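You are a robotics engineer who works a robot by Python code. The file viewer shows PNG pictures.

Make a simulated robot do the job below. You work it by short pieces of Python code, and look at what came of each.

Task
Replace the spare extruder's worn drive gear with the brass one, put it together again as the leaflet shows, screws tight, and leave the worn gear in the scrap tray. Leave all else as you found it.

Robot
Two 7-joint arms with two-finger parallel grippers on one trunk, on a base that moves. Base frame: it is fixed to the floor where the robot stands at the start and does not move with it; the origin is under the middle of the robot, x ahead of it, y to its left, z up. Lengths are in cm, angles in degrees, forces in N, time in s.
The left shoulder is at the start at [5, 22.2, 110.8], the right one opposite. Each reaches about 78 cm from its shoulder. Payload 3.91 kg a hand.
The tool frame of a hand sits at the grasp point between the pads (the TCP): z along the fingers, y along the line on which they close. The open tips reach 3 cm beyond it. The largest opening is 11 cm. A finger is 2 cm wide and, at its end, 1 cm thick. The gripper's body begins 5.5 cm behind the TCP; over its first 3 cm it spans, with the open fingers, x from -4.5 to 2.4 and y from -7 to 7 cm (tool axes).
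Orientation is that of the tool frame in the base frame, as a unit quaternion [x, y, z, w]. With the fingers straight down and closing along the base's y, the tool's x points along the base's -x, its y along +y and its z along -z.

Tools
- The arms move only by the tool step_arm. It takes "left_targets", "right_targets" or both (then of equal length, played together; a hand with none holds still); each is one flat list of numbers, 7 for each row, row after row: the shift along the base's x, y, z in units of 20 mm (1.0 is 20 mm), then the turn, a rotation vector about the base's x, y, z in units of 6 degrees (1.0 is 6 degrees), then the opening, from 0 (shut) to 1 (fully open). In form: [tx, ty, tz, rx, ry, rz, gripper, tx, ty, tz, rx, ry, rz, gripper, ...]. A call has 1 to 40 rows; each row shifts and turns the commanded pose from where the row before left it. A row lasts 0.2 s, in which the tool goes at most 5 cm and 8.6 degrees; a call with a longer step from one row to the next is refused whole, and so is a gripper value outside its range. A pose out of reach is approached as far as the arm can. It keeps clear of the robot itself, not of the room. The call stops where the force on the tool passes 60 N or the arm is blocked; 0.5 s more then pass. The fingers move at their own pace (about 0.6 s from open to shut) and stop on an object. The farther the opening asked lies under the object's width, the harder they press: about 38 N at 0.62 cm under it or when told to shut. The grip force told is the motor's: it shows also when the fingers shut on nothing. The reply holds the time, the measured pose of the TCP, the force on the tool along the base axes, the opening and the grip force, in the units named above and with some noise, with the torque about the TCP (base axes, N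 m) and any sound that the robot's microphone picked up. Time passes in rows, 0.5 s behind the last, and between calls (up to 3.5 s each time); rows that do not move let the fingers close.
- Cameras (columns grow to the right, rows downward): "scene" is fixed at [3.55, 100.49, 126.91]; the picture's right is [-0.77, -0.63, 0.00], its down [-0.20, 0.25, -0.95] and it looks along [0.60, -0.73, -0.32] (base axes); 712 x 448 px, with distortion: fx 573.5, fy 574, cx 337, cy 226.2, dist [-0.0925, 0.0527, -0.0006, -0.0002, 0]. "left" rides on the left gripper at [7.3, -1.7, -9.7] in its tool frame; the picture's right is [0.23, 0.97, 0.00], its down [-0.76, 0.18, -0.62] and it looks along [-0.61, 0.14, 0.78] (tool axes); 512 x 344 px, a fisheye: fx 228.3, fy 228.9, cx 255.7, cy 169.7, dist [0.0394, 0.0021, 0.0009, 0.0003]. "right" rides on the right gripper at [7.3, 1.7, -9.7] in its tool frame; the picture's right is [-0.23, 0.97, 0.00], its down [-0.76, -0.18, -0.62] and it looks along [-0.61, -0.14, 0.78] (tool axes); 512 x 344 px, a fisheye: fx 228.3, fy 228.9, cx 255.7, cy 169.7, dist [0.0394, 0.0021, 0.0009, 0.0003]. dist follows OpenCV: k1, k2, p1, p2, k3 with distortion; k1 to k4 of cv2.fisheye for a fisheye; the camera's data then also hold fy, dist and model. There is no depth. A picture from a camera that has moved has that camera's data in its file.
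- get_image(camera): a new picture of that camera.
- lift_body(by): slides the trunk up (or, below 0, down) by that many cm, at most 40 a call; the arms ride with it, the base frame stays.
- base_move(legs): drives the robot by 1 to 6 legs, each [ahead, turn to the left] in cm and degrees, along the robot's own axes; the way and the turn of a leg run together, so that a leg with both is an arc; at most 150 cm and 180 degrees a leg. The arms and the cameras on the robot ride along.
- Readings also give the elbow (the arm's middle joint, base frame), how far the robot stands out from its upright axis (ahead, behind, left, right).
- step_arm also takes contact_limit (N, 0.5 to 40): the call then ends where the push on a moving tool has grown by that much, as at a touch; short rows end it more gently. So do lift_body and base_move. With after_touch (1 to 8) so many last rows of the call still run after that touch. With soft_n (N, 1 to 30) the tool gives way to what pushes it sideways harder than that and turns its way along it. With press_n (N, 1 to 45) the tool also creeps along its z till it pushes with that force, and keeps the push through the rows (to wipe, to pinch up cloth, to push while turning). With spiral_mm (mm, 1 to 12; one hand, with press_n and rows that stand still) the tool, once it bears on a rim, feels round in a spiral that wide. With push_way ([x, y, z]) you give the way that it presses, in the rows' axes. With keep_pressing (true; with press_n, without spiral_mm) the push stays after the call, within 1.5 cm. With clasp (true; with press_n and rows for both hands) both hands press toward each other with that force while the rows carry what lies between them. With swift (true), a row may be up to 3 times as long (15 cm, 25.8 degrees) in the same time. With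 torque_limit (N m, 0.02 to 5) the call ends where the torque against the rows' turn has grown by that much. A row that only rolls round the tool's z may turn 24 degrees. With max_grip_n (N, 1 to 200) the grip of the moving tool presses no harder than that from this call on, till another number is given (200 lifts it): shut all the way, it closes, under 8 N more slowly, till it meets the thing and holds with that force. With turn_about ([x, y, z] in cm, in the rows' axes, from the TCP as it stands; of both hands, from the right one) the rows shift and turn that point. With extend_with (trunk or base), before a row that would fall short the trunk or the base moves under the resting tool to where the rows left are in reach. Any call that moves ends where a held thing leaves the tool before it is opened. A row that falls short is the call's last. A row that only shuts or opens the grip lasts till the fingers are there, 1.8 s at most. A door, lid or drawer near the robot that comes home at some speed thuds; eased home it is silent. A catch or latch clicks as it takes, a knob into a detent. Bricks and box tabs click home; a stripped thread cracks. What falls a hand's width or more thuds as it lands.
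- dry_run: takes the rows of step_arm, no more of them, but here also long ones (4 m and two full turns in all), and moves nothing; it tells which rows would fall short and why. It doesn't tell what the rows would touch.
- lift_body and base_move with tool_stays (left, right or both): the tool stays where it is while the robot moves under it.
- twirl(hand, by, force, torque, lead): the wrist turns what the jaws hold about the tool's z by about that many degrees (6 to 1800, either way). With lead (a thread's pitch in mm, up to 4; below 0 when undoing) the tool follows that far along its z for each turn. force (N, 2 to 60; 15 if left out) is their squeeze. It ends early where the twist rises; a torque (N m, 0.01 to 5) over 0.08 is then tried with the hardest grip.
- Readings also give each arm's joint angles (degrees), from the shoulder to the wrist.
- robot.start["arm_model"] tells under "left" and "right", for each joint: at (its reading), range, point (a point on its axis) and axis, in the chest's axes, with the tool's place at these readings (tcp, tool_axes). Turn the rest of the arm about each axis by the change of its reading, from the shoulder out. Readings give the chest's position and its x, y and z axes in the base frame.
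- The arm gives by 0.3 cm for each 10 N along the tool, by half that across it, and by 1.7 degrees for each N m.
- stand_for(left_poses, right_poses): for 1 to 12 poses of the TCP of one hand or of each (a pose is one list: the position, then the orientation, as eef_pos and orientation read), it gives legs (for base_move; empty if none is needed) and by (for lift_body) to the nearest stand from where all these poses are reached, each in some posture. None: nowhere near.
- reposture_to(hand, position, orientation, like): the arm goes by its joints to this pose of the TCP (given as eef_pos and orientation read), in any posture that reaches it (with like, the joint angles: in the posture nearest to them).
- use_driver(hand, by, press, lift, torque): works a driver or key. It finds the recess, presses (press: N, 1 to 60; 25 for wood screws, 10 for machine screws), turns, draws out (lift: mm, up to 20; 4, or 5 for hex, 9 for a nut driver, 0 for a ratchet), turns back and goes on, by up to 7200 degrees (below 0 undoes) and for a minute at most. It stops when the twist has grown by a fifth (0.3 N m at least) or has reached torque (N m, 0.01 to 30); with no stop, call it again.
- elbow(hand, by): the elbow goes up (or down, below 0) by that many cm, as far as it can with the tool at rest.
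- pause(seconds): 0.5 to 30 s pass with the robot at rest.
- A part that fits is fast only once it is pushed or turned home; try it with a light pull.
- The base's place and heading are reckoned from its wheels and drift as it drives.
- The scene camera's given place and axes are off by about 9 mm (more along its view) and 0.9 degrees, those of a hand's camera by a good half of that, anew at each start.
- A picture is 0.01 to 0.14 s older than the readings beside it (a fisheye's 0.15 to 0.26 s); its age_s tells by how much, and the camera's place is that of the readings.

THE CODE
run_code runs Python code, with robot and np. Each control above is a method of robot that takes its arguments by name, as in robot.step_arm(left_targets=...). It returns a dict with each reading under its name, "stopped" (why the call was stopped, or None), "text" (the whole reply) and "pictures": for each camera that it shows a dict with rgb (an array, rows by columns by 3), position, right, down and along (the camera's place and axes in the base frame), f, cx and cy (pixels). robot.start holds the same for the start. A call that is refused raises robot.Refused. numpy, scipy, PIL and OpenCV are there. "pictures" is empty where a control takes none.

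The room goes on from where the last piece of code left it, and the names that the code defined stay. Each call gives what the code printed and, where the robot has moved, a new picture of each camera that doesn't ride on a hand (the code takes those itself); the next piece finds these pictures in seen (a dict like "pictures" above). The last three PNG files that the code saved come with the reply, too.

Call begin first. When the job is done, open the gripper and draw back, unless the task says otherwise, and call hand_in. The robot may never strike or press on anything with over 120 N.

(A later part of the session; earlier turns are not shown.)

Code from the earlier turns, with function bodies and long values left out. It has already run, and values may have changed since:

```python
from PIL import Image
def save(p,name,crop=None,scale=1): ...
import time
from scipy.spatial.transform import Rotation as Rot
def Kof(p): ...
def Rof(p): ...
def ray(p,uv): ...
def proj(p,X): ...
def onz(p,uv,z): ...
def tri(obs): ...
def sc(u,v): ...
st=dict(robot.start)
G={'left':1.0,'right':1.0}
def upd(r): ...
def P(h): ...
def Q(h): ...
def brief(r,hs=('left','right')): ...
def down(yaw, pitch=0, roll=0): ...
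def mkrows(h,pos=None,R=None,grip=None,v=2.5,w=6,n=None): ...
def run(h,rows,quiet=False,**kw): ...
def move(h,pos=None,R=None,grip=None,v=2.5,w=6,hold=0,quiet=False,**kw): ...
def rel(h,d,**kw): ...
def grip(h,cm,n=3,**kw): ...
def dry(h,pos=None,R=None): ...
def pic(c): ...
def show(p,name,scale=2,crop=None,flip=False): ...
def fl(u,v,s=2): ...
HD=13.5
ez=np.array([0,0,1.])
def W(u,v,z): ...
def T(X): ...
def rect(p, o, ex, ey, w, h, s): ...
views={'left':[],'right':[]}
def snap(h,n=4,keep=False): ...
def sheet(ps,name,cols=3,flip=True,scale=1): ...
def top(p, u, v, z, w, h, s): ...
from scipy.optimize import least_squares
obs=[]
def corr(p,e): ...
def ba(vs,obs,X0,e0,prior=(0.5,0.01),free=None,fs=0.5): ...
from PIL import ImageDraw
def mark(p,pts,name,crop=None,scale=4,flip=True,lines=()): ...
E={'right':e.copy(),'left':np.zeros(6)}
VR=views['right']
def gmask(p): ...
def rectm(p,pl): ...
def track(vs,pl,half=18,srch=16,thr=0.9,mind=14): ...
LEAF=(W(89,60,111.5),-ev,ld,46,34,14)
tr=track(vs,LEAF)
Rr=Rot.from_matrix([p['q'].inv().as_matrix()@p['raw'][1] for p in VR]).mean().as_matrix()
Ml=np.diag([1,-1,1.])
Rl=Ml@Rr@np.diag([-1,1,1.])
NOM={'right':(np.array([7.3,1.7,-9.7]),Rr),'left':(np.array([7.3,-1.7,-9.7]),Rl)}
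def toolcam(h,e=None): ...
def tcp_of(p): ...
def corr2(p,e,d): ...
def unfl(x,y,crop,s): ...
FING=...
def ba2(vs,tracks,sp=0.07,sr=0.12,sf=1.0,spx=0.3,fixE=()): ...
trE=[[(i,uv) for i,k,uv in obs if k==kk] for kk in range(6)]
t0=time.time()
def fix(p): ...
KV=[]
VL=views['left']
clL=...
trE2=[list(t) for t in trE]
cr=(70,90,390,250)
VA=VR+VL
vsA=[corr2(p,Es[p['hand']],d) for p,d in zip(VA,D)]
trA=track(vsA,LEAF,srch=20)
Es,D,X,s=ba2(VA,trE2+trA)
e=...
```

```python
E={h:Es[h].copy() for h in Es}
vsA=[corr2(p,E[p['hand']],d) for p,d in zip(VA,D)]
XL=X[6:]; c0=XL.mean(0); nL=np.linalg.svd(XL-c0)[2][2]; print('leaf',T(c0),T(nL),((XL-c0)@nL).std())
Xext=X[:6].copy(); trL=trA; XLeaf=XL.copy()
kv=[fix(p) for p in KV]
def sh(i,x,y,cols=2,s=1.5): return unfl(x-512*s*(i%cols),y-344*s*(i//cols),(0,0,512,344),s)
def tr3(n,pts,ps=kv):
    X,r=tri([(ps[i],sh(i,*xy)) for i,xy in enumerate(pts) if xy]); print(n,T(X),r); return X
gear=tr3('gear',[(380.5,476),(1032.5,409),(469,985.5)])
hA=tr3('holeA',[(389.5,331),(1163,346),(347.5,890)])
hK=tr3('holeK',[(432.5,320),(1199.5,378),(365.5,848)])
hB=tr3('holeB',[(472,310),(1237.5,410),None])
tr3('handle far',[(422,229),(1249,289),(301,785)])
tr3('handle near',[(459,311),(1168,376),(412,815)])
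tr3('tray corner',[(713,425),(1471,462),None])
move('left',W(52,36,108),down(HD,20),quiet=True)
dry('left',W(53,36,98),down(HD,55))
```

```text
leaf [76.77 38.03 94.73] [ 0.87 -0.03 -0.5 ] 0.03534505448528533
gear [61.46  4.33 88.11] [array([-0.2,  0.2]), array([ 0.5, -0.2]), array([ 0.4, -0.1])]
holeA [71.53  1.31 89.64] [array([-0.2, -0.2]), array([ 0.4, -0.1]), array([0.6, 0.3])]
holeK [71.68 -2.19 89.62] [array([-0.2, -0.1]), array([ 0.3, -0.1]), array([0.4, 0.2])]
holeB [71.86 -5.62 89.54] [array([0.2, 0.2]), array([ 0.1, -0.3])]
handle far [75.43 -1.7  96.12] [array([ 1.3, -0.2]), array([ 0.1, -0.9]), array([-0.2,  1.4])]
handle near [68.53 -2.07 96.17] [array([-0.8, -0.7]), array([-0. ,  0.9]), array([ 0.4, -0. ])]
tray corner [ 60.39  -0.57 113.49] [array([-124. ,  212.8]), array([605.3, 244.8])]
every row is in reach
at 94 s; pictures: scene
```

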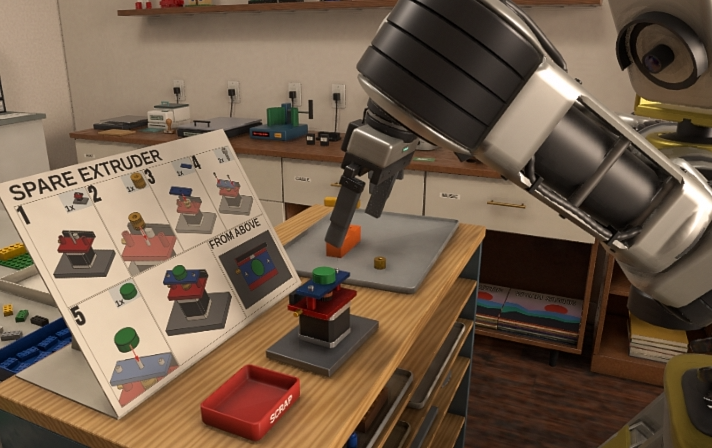

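```python
YE=HD-4.15
ce=(Xext[0]+Xext[1])/2
print(T(ce),np.degrees(np.arctan2(*(Xext[0]-Xext[1])[[1,0]]))-90)
move('left',W(52.5,33.5,97),down(YE,58),hold=3)
a=fix(snap('left',6)); SV=[a]
ea=np.array([np.cos(np.radians(YE)),np.sin(np.radians(YE)),0]);eb=np.array([-ea[1],ea[0],0])
def side(p,c,z1,w,h,s,ex=None):
    ex=-eb if ex is None else ex
    return rect(p,np.array([c[0],c[1],z1])-ex*w/2,ex,-ez,w,h,s)
def grid(im,x0,y0,s,sx=1,sy=-1,step=1):
    im=Image.fromarray(im); d=ImageDraw.Draw(im)
    for k in np.arange(np.floor(min(x0,x0+sx*im.width/s)),max(x0,x0+sx*im.width/s)+1,step):
        x=(k-x0)*sx*s; d.line([x,0,x,8],fill='cyan'); d.text((x+2,8),'%g'%k,fill='cyan')
    for k in np.arange(np.floor(min(y0,y0+sy*im.height/s)),max(y0,y0+sy*im.height/s)+1,step):
        y=(k-y0)*sy*s; d.line([0,y,8,y],fill='cyan'); d.text((10,y-5),'%g'%k,fill='cyan')
    return np.array(im)
show(a,'a.png',flip=True)
Image.fromarray(grid(side(a,ce,99.5,12,9,90),-6,99.5,90)).save('b.png')
```

```text
[58.88 32.92 96.19] 9.303435678803211
t=95.8 stopped=None
 left pos [43.37, 44.61, 97.03] z [0.833, 0.134, -0.537] yaw 9.2 F [0.6, -0.5, -0.5] M [0.01, 0.02, 0.01] w 11.00 g 0.1 j [116, 30, -124, 142, 32, -83, 122]
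 left joints allow a turn about the tool's z of: [320.0, -150.0]
at 96 s; pictures: scene, a.png, b.png
```

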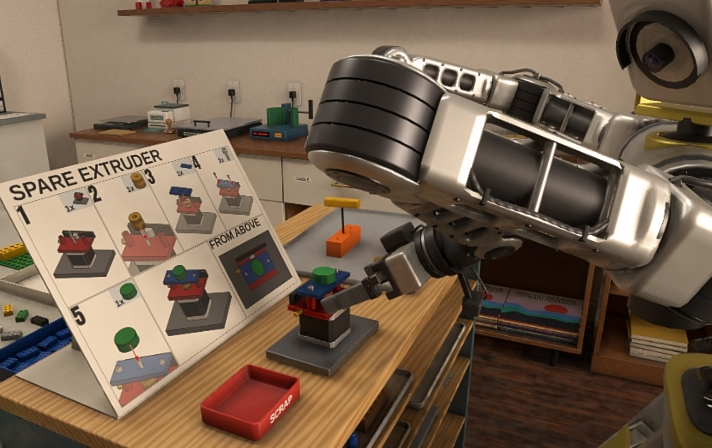

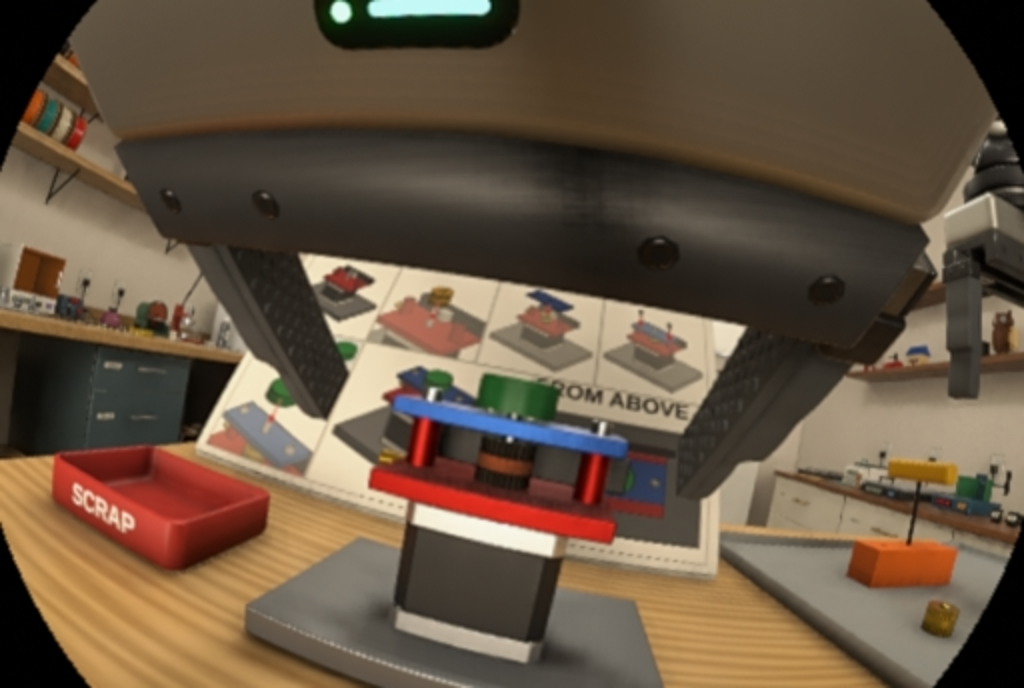

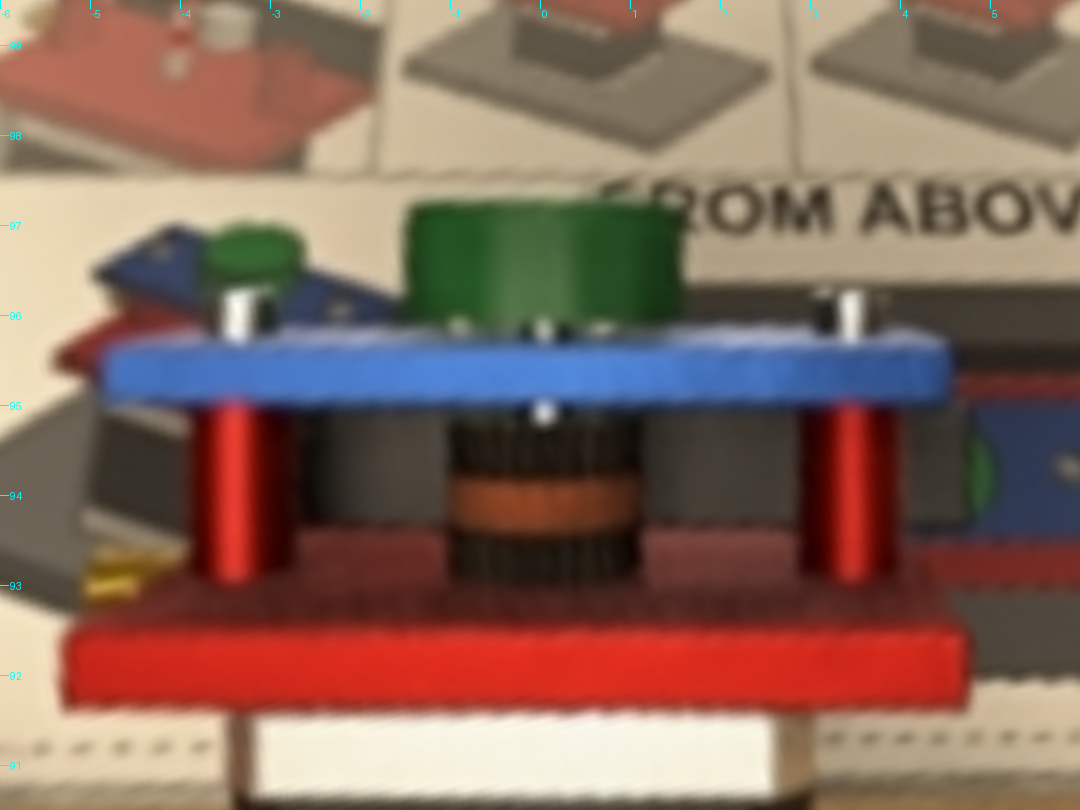

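```python
def EX(a_,b_,z): return np.array([ce[0],ce[1],0])+ea*a_+eb*b_+ez*z
def XE(X): d=np.array(X)-np.array([ce[0],ce[1],0]); return np.array([d@ea,d@eb,d[...,2]]).T
move('left',EX(-8.5,1.0,96.5),down(YE,60),quiet=True)
move('right',W(60,18,106),down(YE+90),grip=5/11,quiet=True)
move('right',EX(0,0,103),down(YE+90),hold=2,contact_limit=10)
def both(n=4):
    return fix(snap('right',n)),fix(snap('left',n))
a,b=both()
print(XE(a['tcp']))
def axis_pts(a): return [a['tcp']+a['Rt'][:,2]*k for k in (3,4,5,6,7)]
sheet([a,b],'a.png',cols=2,scale=1.5)
Image.fromarray(grid(side(b,ce,102,12,10,70),-6,102,70)).save('b.png')
```

```text
t=106.4 stopped=None
 right pos [49.63, 45.9, 103.02] z [0.004, -0.001, -1.0] yaw 98.9 F [0.0, -0.3, -0.4] M [0.0, -0.02, 0.05] w 5.05 g 0.1 j [102, -9, -86, 56, 99, -98, -19]
 right joints allow a turn about the tool's z of: [190.0, -150.0]
[  0.15   0.18 102.96]
at 106 s; pictures: scene, a.png, b.png
```

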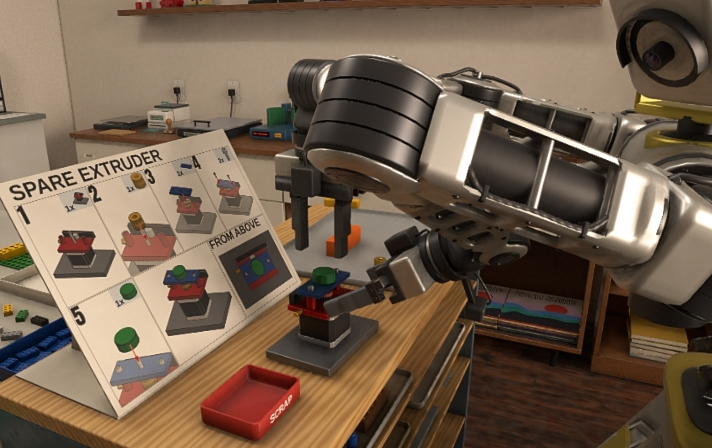

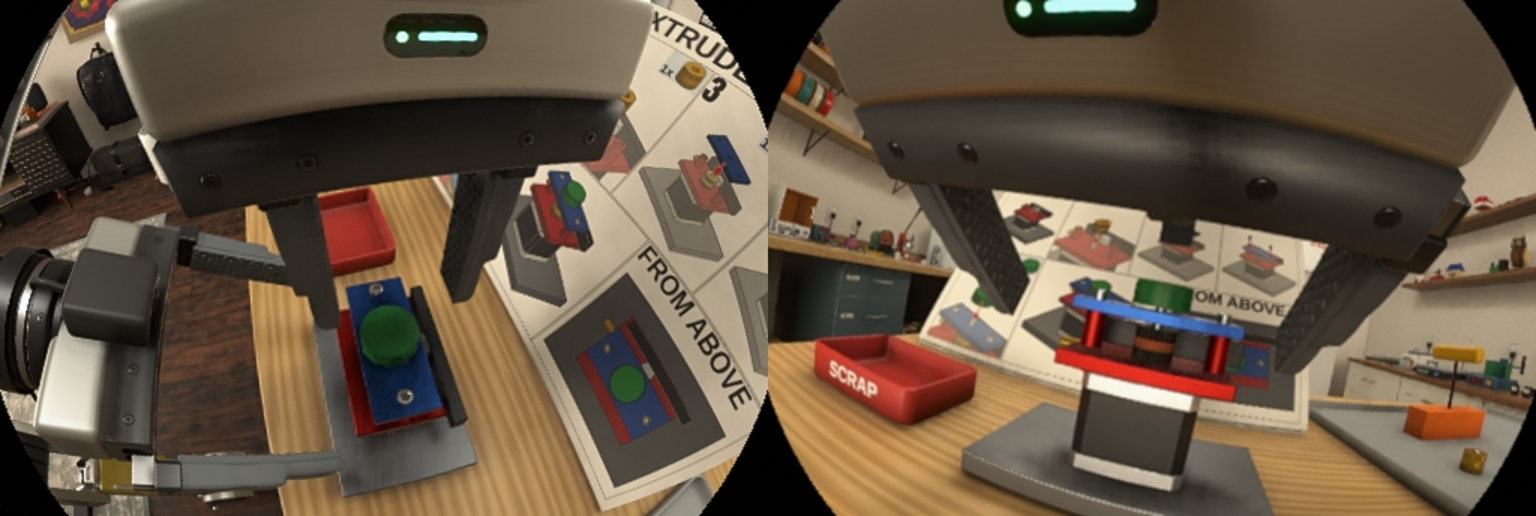

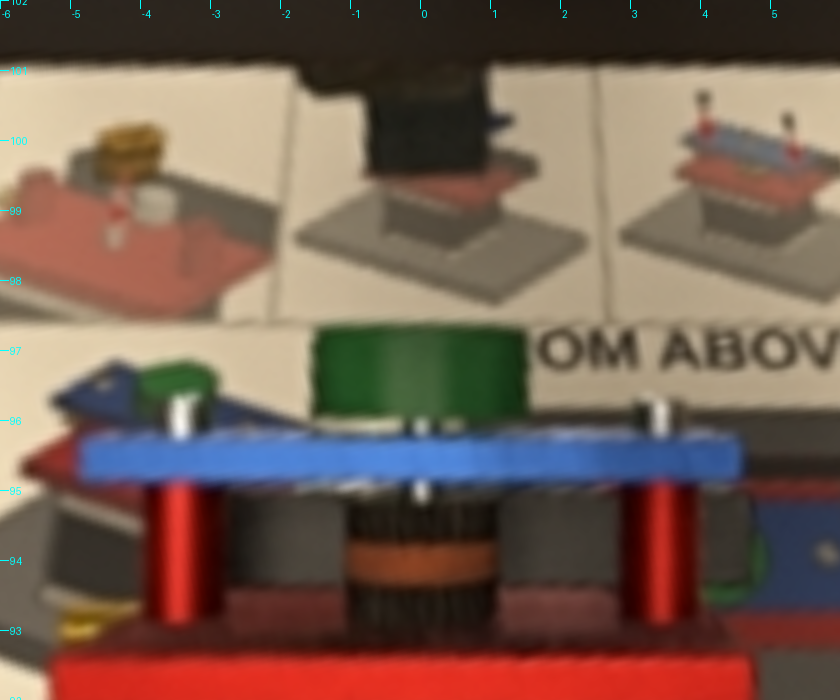

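```python
def fuse(h):
    p=pic(h); p['hand']=h;p['raw']=(np.array(p['position']),Rof(p));p['eef']=P(h);p['q']=Q(h)
    q=fix(p); return q['tcp'],Rot.from_matrix(q['Rt'])
def go(h,pos=None,R=None,grip=None,v=2.5,w=6,hold=2,quiet=False,**kw):
    c,q=fuse(h)
    pos2=None if pos is None else P(h)+(np.array(pos)-c)
    R2=None if R is None else (R*q.inv())*Q(h)
    r=move(h,pos2,R2,grip,v,w,hold,quiet=True,**kw)
    if not quiet: rep(h,r)
    return r
def rep(h,r=None):
    c,q=fuse(h); m=q.as_matrix()
    s='%s XE %s T %s tilt %s yaw-YE %.2f F %s M %s w %.2f g %.1f'%(h,XE(c),T(c),np.degrees([m[:,2]@ea,m[:,2]@eb]),np.degrees(np.arctan2(-m[0,1],m[1,1]))-YE,st[h+'_force'],st[h+'_moment'],st[h+'_width'],st[h+'_grip_force'])
    if r is not None:
        if h+'_mean force' in r: s+=' mF %s'%r[h+'_mean force']
        known=('time_s','left_','right_','trunk','robot x','stands out','chest','left joints allow','right joints allow')
        ex=[l for l in r['text'].split('\n') if not l.startswith(known)]
        if ex: s+='\n   >> '+' | '.join(ex)
    print(s)
def step(h,d,n=1,hold=3,grip=None,quiet=False,rot=(0,0,0),**kw):
    g=G[h] if grip is None else grip
    r=run(h,[list(np.array(d,float)/n/2)+list(np.array(rot,float)/n/6)+[g]]*n+[[0]*6+[g]]*hold,quiet=True,**kw)
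    if not quiet: rep(h,r)
    return r
go('right',EX(0,0,99.15),down(YE+90),grip=4.4/11,v=1,contact_limit=6)
step('right',[0,0,0],grip=0,hold=4)
for i in range(4): step('right',[0,0,0.1])
a,b=both(); Image.fromarray(grid(side(b,ce,102,14,16,50),-7,102,50)).save('b.png')
```

```text
right XE [-0.05 -0.12 99.09] T [58.82 32.8  99.09] tilt [-0.01  0.31] yaw-YE 90.17 F [0.1, 0.4, 0.8] M [0.03, -0.02, 0.03] w 4.45 g 0.0 mF [0.07, 0.22, 0.08]
right XE [-0.05 -0.12 99.1 ] T [58.82 32.8  99.1 ] tilt [-0.01  0.32] yaw-YE 90.17 F [0.7, 0.5, 0.6] M [-0.01, 0.02, -0.06] w 3.11 g 37.8 mF [0.05, 0.07, 0.16]
right XE [-0.04 -0.12 99.1 ] T [58.83 32.8  99.1 ] tilt [-0.12  0.36] yaw-YE 90.11 F [-1.3, 1.1, -3.1] M [0.01, 0.02, -0.04] w 3.11 g 37.7 mF [-0.82, 1.23, -2.48]
right XE [ 0.01 -0.01 99.09] T [58.89 32.9  99.09] tilt [-0.14  0.4 ] yaw-YE 90.14 F [-2.0, 1.9, -4.8] M [0.05, 0.05, 0.01] w 3.11 g 38.6 mF [-2.01, 2.1, -4.67]
right XE [ 0.01 -0.01 99.1 ] T [58.89 32.91 99.1 ] tilt [-0.14  0.39] yaw-YE 90.14 F [-2.6, 2.8, -7.2] M [0.06, -0.04, 0.01] w 3.11 g 37.8 mF [-2.18, 2.22, -6.64]
right XE [-0.04 -0.04 99.54] T [58.84 32.87 99.54] tilt [-0.11  0.39] yaw-YE 90.13 F [-1.6, 1.4, -0.1] M [0.06, 0.05, 0.02] w 3.11 g 37.9 mF [-1.21, 1.65, -0.44]
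   >> heard: pop
at 114 s; pictures: scene, b.png
```

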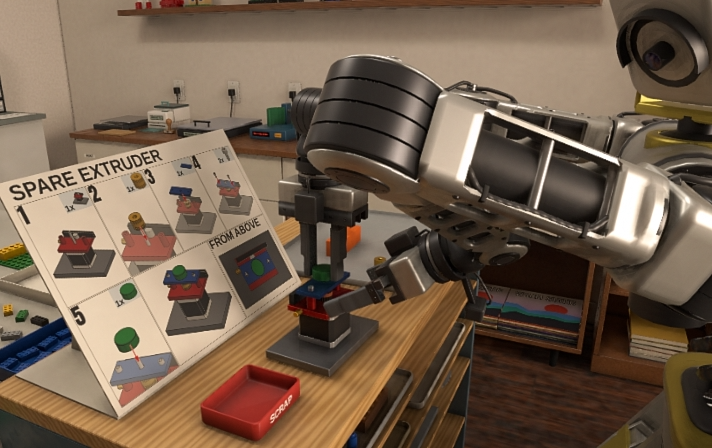

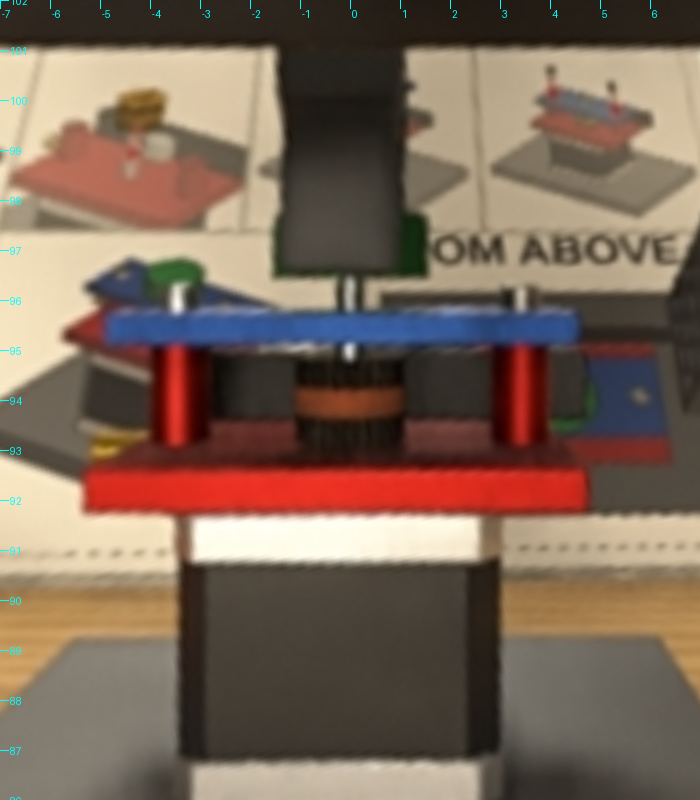

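```python
KNOB_TCP=(EX(-0.0,-0.02,99.1),down(YE+90))
step('right',[0,0,1.2],n=4,contact_limit=8)
step('right',[0,0,1.5],n=2)
a,b=both(); Image.fromarray(grid(side(b,ce,102,12,10,70),-6,102,70)).save('b.png'); show(a,'a.png',flip=True)
```

```text
right XE [ -0.02  -0.1  100.65] T [ 58.85  32.81 100.65] tilt [-0.01  0.32] yaw-YE 90.14 F [-0.5, 0.4, 0.9] M [0.02, -0.02, 0.03] w 3.11 g 37.8 mF [0.33, -0.09, -0.41]
right XE [ -0.02  -0.22 102.3 ] T [ 58.84  32.7  102.3 ] tilt [0.01 0.32] yaw-YE 90.12 F [0.5, -0.1, -0.7] M [-0.01, 0.01, 0.04] w 3.11 g 38.3 mF [-0.06, 0.12, -0.37]
at 116 s; pictures: scene, b.png, a.png
```

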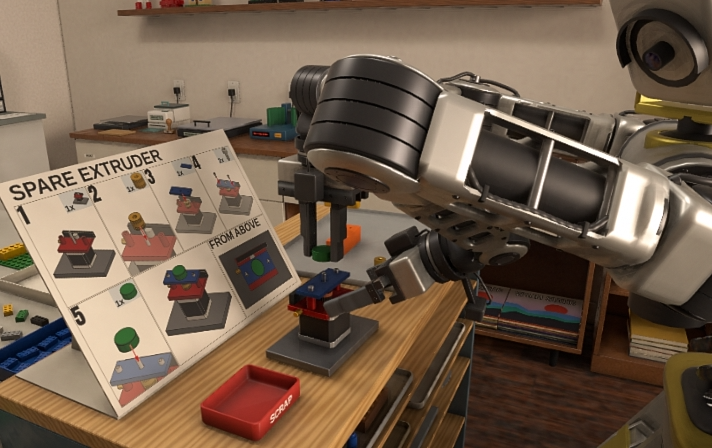

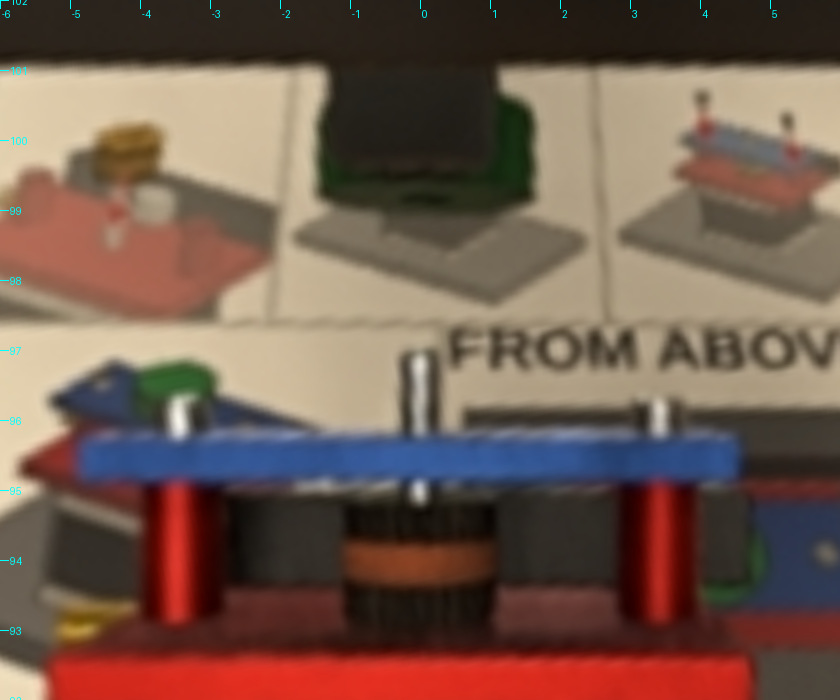

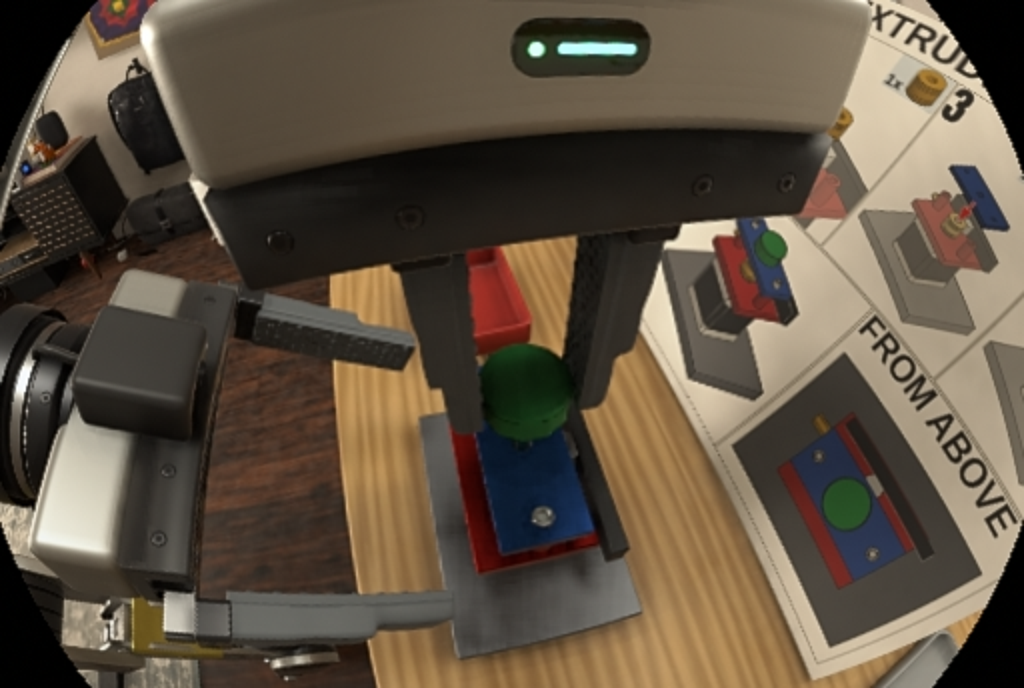

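```python
for i,xy in [(0,(713,425)),(0,(500,218)),(1,(911,395)),(1,(1150,217)),(1,(1471,462))]: print(T(onz(kv[i],sh(i,*xy),86.8)))
move('right',W(59,25,104),quiet=True)
go('right',W(60,-12,104),down(YE+90),v=3)
go('right',W(60,-12,92),down(YE+90))
a=fix(snap('right')); show(a,'a.png',flip=True)
```

```text
[ 53.9  -26.34  86.8 ]
[ 83.64 -14.69  86.8 ]
[52.73 12.57 86.8 ]
[81.74 13.8  86.8 ]
[ 82.86 -25.73  86.8 ]
right XE [  4.55 -44.6  103.88] T [ 60.19 -11.9  103.88] tilt [-0.1  -0.19] yaw-YE 90.19 F [0.0, -0.2, 0.5] M [0.03, 0.01, -0.03] w 3.11 g 37.5 mF [0.46, -0.21, 0.16]
right XE [  4.26 -45.04  92.05] T [ 59.87 -12.31  92.05] tilt [-0.09 -0.1 ] yaw-YE 89.56 F [-0.3, -0.3, -0.8] M [-0.03, 0.03, -0.02] w 3.11 g 38.0 mF [-0.19, -0.11, -1.0]
at 122 s; pictures: scene, a.png
```

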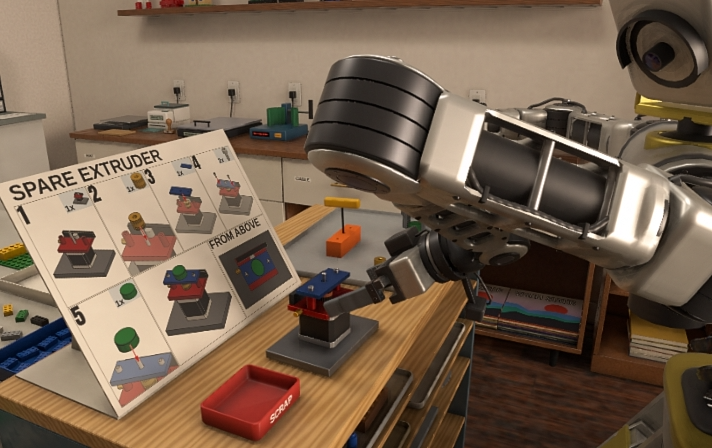

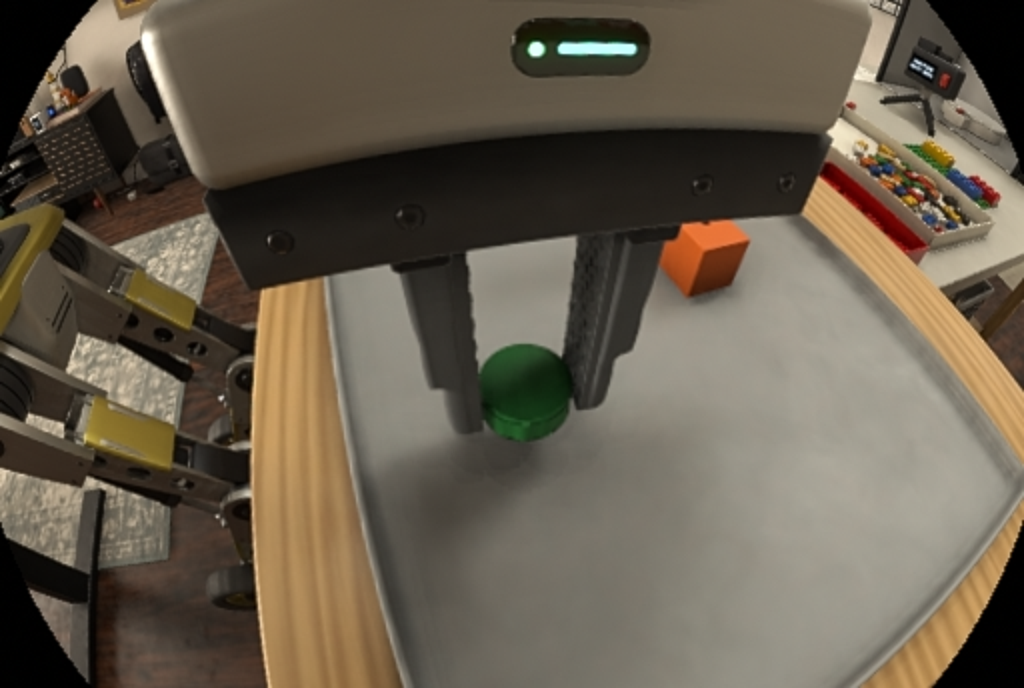

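```python
r=step('right',[0,0,-3.4],n=24,hold=0,contact_limit=3)
r=step('right',[0,0,0],hold=2)
```

```text
t=126.8 stopped=stopped in row 21 (right hand): the force on the tool changed by as much as was asked; the commanded pose now lies on the row's line, as far along as the tool got
 right pos [61.13, 2.17, 89.49] z [-0.001, -0.002, -1.0] yaw 98.9 F [-0.1, -0.3, 0.5] M [0.03, -0.02, 0.0] w 3.11 g 37.6 j [86, 62, -89, 90, 88, -87, -57]
 right joints allow a turn about the tool's z of: [230.0, -110.0] | stopped in row 21 (right hand): the force on the tool changed by as much as was asked; the commanded pose now lies on the row's line, as far along as the tool got
right XE [  4.29 -44.9   89.46] T [ 59.9  -12.18  89.46] tilt [-0.13 -0.14] yaw-YE 89.58 F [-0.1, -0.3, 0.5] M [0.03, -0.02, 0.0] w 3.11 g 37.6
   >> stopped in row 21 (right hand): the force on the tool changed by as much as was asked; the commanded pose now lies on the row's line, as far along as the tool got
right XE [  4.29 -44.88  89.46] T [ 59.91 -12.16  89.46] tilt [-0.13 -0.14] yaw-YE 89.59 F [-0.1, 0.2, 0.0] M [0.03, 0.01, 0.03] w 3.11 g 37.8 mF [0.09, 0.11, 0.39]
at 128 s; pictures: scene
```

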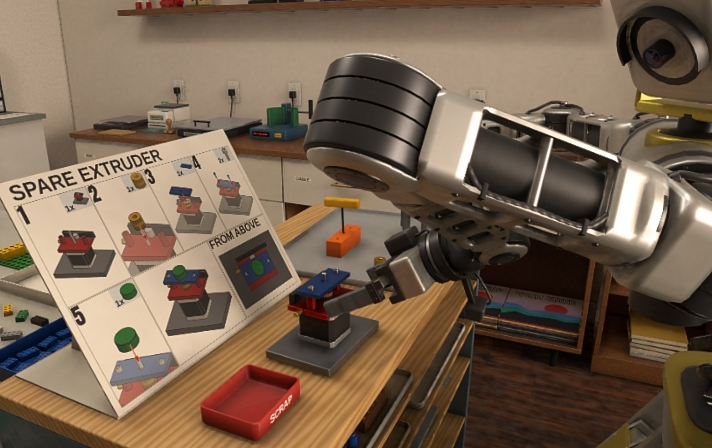

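```python
ZT=86.35
KNOB_REST=fuse('right')
def run(h,rows,quiet=False,**kw):
    r=None
    for i in range(0,len(rows),40):
        r=upd(robot.step_arm(**{h+'_targets':[float(x) for row in rows[i:i+40] for x in row]},**kw))
        G[h]=rows[min(i+39,len(rows)-1)][6]
        if r['stopped']: break
    if not quiet: brief(r,(h,))
    elif r['stopped']: print('   [stopped]',r['stopped'][:110])
    return r
step('right',[0,0,0],grip=4.6/11,hold=3)
step('right',[0,0,14],n=6)
rep('left'); print(st['chest position'])
go('right',W(71.9,-2,103.5),down(HD),grip=4/11)
a=fix(snap('right')); K2=[a]
go('right',W(72,-2,102),down(HD+70))
a=fix(snap('right')); K2.append(a)
sheet([top(p,72,-2,96.15,10,10,45) for p in kv+K2],'b.png',flip=False)
```

```text
right XE [  4.29 -44.88  89.46] T [ 59.91 -12.16  89.46] tilt [-0.13 -0.14] yaw-YE 89.59 F [0.7, 0.2, 0.0] M [0.0, 0.02, 0.01] w 4.57 g 0.0 mF [0.18, -0.02, -0.26]
right XE [  4.41 -44.97 103.47] T [ 60.03 -12.25 103.47] tilt [-0.13 -0.12] yaw-YE 89.58 F [-0.2, 0.6, 0.6] M [-0.04, -0.02, 0.03] w 4.57 g 0.0 mF [-0.09, 0.13, 0.28]
left XE [-6.92  0.23 96.81] T [51.99 33.65 96.81] tilt [48.92 -0.07] yaw-YE -0.04 F [0.0, 0.4, -0.4] M [0.01, -0.03, 0.01] w 11.00 g 0.0
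[6.62, 25.33, 111.82]
right XE [ 15.49 -33.85 103.62] T [ 71.88  -1.96 103.62] tilt [-0.15 -0.33] yaw-YE 4.40 F [0.0, 0.7, 0.2] M [0.01, -0.01, 0.02] w 3.98 g 0.0 mF [0.11, -0.16, 0.0]
right XE [ 15.4  -33.77 101.84] T [ 71.79  -1.88 101.84] tilt [-0.13 -0.06] yaw-YE 74.03 F [-0.1, -0.5, -0.3] M [-0.03, -0.03, 0.0] w 3.98 g 0.1 mF [0.29, -0.02, -0.3]
at 137 s; pictures: scene, b.png
```

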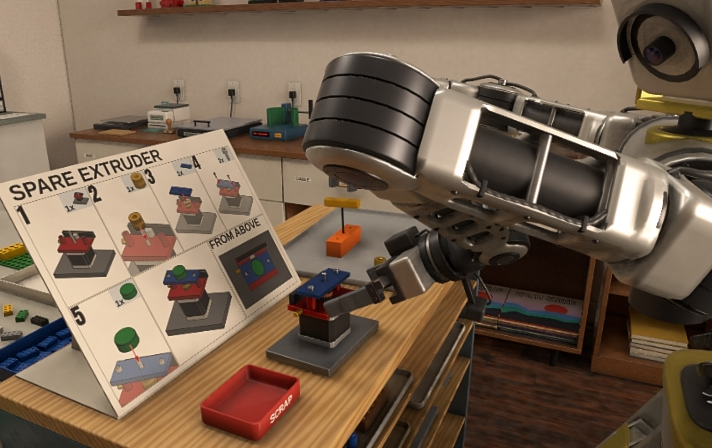

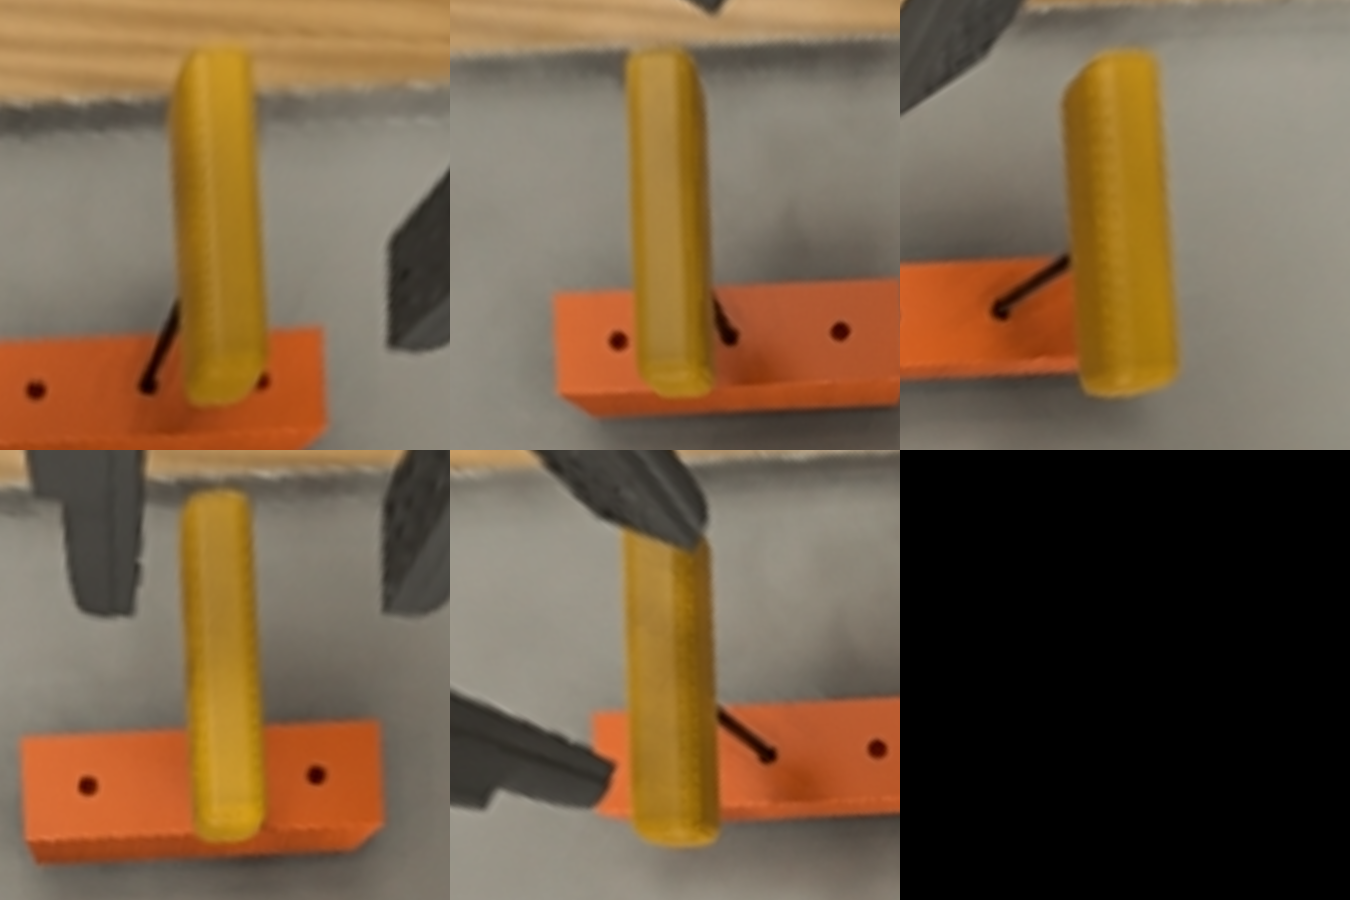

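```python
hc=W(72.09,-1.93,96.15); ax=W(0.33,0.19,6.5); ax/=np.linalg.norm(ax)
def aim(R,zdir):
    z=R.apply([0,0,1]); c=np.cross(z,zdir); s_=np.linalg.norm(c)
    return Rot.from_rotvec(c/max(s_,1e-12)*np.arctan2(s_,z@zdir))*R
Rk=aim(down(HD+2.4),-ax)
go('right',hc+ax*6,Rk,grip=3.4/11)
go('right',hc+ax*0.7,Rk,v=1,contact_limit=5)
go('right',hc+ax*0.7,Rk)
a=fix(snap('right')); show(a,'a.png',flip=True)
```

```text
right XE [ 16.04 -33.74 102.32] T [ 72.43  -1.89 102.32] tilt [-2.61 -1.87] yaw-YE 6.23 F [0.4, 0.1, 0.1] M [-0.01, 0.02, -0.02] w 3.38 g 0.1 mF [-0.33, -0.49, -0.14]
right XE [ 15.83 -33.69  96.62] T [72.23 -1.83 96.62] tilt [-2.52 -1.95] yaw-YE 6.79 F [0.4, -0.6, -0.7] M [-0.01, 0.01, 0.01] w 3.38 g 0.0 mF [0.16, -0.01, -0.12]
right XE [ 15.68 -33.82  96.95] T [72.07 -1.95 96.95] tilt [-2.51 -1.88] yaw-YE 6.78 F [0.0, 0.3, 0.0] M [0.03, 0.01, 0.0] w 3.38 g 0.0 mF [-0.1, 0.19, -0.52]
at 143 s; pictures: scene, a.png
```

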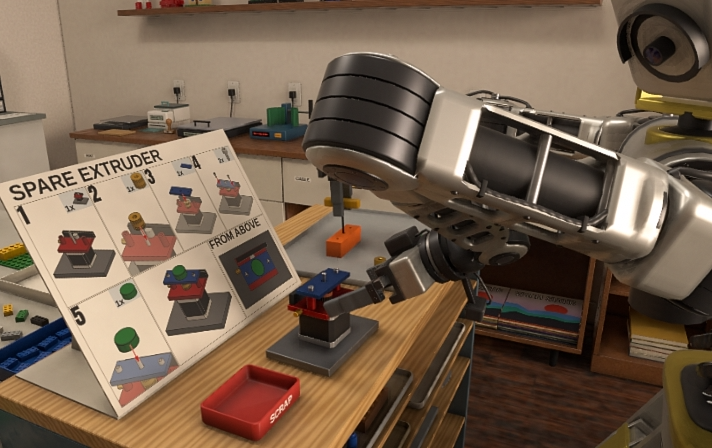

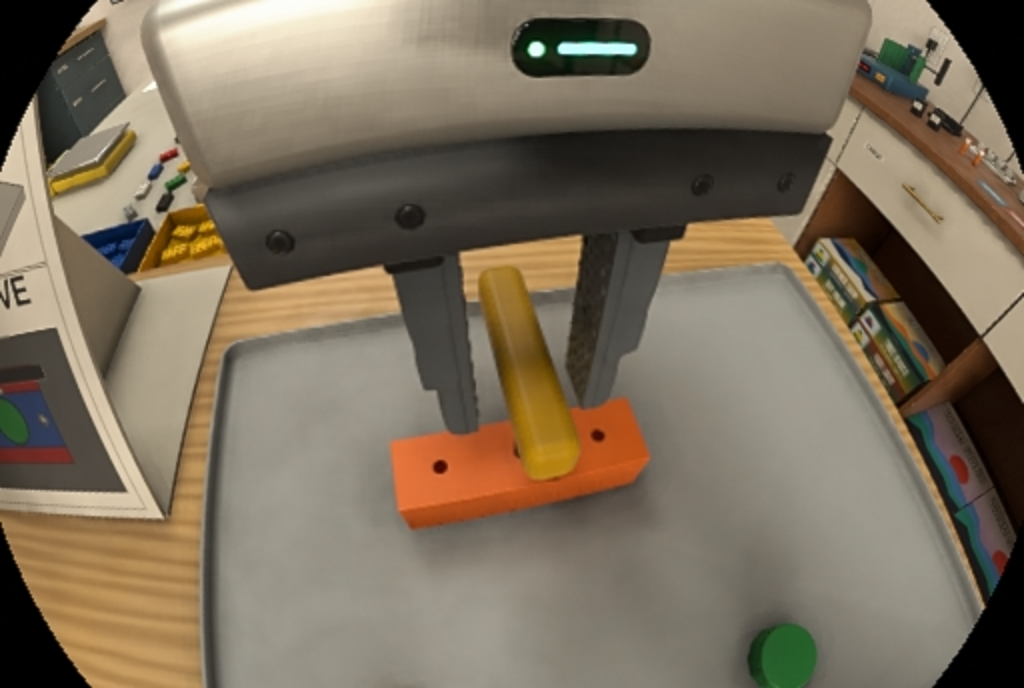

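```python
step('right',[0,0,0],grip=0,hold=5)
KEY_REST=fuse('right')
step('right',ax*1.0,n=4,contact_limit=6)
step('right',ax*4.0,n=6,contact_limit=6)
a=fix(snap('right')); show(a,'a.png',flip=True)
```

```text
right XE [ 15.78 -33.89  96.9 ] T [72.16 -2.03 96.9 ] tilt [-2.97 -1.8 ] yaw-YE 6.80 F [0.0, 0.3, -0.4] M [-0.01, 0.01, 0.02] w 1.50 g 37.8 mF [0.06, -0.07, 0.04]
right XE [ 15.62 -33.75  97.97] T [72.02 -1.87 97.97] tilt [-3.   -1.77] yaw-YE 6.79 F [-0.4, 0.0, -0.2] M [0.0, 0.0, 0.02] w 1.50 g 37.8 mF [-0.31, -0.08, -0.56]
right XE [ 15.93 -33.64 102.05] T [ 72.33  -1.79 102.05] tilt [-3.06 -1.72] yaw-YE 6.73 F [-0.2, -0.4, -0.1] M [0.02, 0.01, -0.01] w 1.50 g 38.1 mF [-0.05, 0.25, -0.05]
at 149 s; pictures: scene, a.png
```

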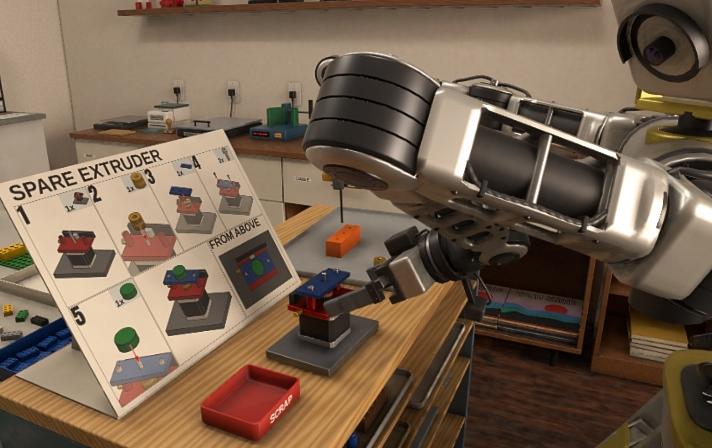

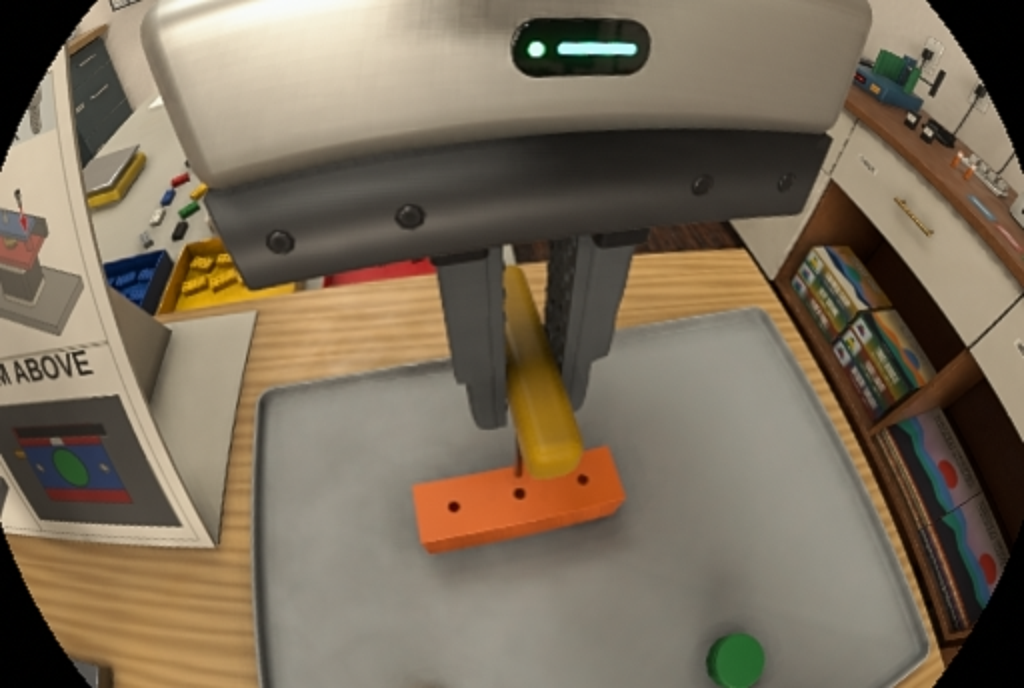

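```python
tc=toolcam('right'); d=ray(tc,unfl(520,476,(0,0,512,344),2)); 
for z in (9,9.5,10,10.5): print(tc['position']+d*(z-tc['position'][2])/d[2])
BL=[a]
go('right',W(70,0,110),down(HD),quiet=True)
go('right',EX(0,-3.39,110),down(YE),v=3)
go('right',EX(0,-3.39,107.8),down(YE))
a1,b1=both()
go('right',EX(0,-3.39,107.8),down(YE+90))
a2,b2=both()
def lview(b,c,z1=101.2,w=4,h=6.5,s=120):
    return grid(side(b,c,z1,w,h,s),XE(c)[1]+w/2,z1,s,sx=-1)
def tline(im,b,c,a,z1=101.2,w=4,h=6.5,s=120,zs=(5,11)):
    im=Image.fromarray(im); d=ImageDraw.Draw(im); pts=[]
    for k in np.arange(zs[0],zs[1]+.1,.5):
        X=a['tcp']+a['Rt'][:,2]*k; o=b['position']; t=((c-o)@ea)/((X-o)@ea); Y=o+(X-o)*t
        x,y=(w/2-(Y-c)@eb)*s,(z1-Y[2])*s; d.ellipse([x-1.5,y-1.5,x+1.5,y+1.5],fill='red'); d.text((x+25,y-5),'%g'%k,fill='red')
    return np.array(im)
c=EX(0,-3.39,0)
sheet([tline(lview(b,c),b,c,a) for a,b in((a1,b1),(a2,b2))],'b.png',cols=2,flip=False)
```

```text
[0.4  0.16 9.  ]
[0.2 0.1 9.5]
[-0.01  0.05 10.  ]
[-0.21 -0.01 10.5 ]
right XE [  0.1   -3.52 109.94] T [ 58.72  29.4  109.94] tilt [-0.09 -0.02] yaw-YE 0.09 F [0.3, -0.2, 0.2] M [0.02, 0.02, 0.01] w 1.50 g 37.7 mF [0.1, 0.42, 0.12]
right XE [ -0.11  -3.35 107.67] T [ 58.53  29.58 107.67] tilt [-0.18  0.02] yaw-YE 0.14 F [-0.7, 0.1, 1.0] M [-0.02, -0.01, -0.02] w 1.50 g 38.0 mF [-0.07, 0.52, -0.8]
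right XE [  0.06  -3.29 108.04] T [ 58.7   29.63 108.04] tilt [-0.01  0.34] yaw-YE 89.69 F [0.1, -0.2, -0.8] M [-0.01, 0.0, 0.01] w 1.50 g 38.1 mF [0.21, 0.23, -0.18]
at 157 s; pictures: scene, b.png
```

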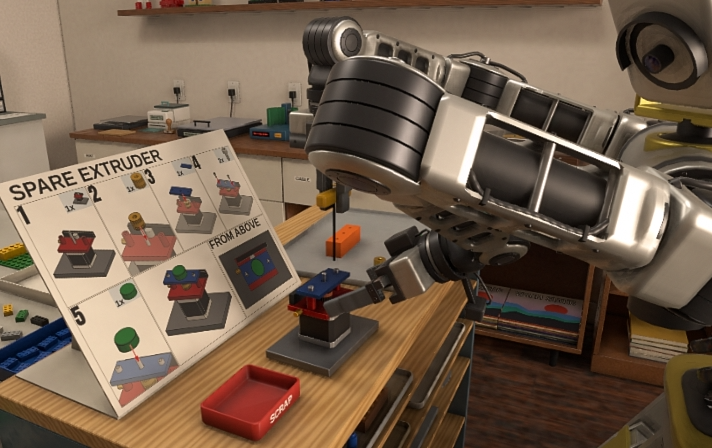

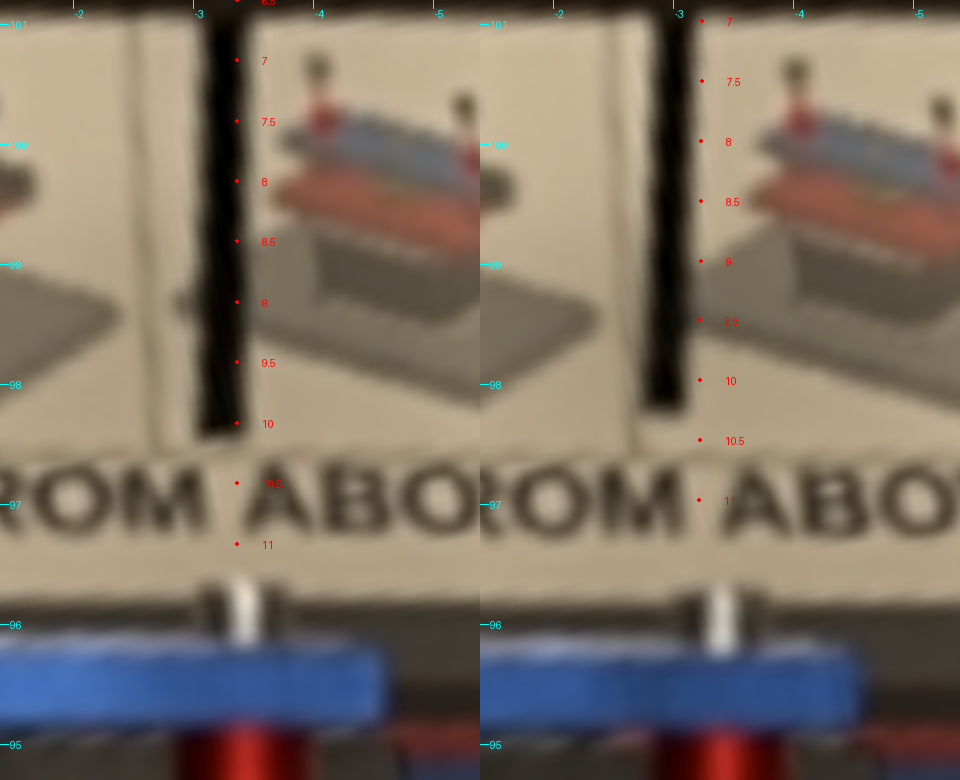

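```python
def etop(p,a_,b_,z,w,h,s,g=True):
    im=rect(p,EX(a_+h/2,b_+w/2,z),-eb,-ea,w,h,s)
    if not g: return im
    im=Image.fromarray(im); d=ImageDraw.Draw(im)
    x,y=w/2*s,h/2*s
    for r0,r1 in((.5,.7),(1,1.1)):
        d.line([x-r1*s,y,x-r0*s,y],fill='red');d.line([x+r1*s,y,x+r0*s,y],fill='red');d.line([x,y-r1*s,x,y-r0*s],fill='red');d.line([x,y+r1*s,x,y+r0*s],fill='red')
    d.ellipse([x-1,y-1,x+1,y+1],fill='red'); d.text((3,3),'a%.2f b%.2f z%.2f'%(a_,b_,z),fill='white')
    return np.array(im)
sheet([etop(a1,0,-3.39,96.2,3,3,120),etop(a1,0,-3.39,97.45,3,3,120),etop(a1,0,3.39,96.2,3,3,120),etop(a2,0,-3.39,96.2,3,3,120),etop(a2,0,-3.39,97.75,3,3,120),etop(a2,0,3.39,96.2,3,3,120)],'a.png',flip=False)
```

```text
at 157 s; pictures: a.png
```

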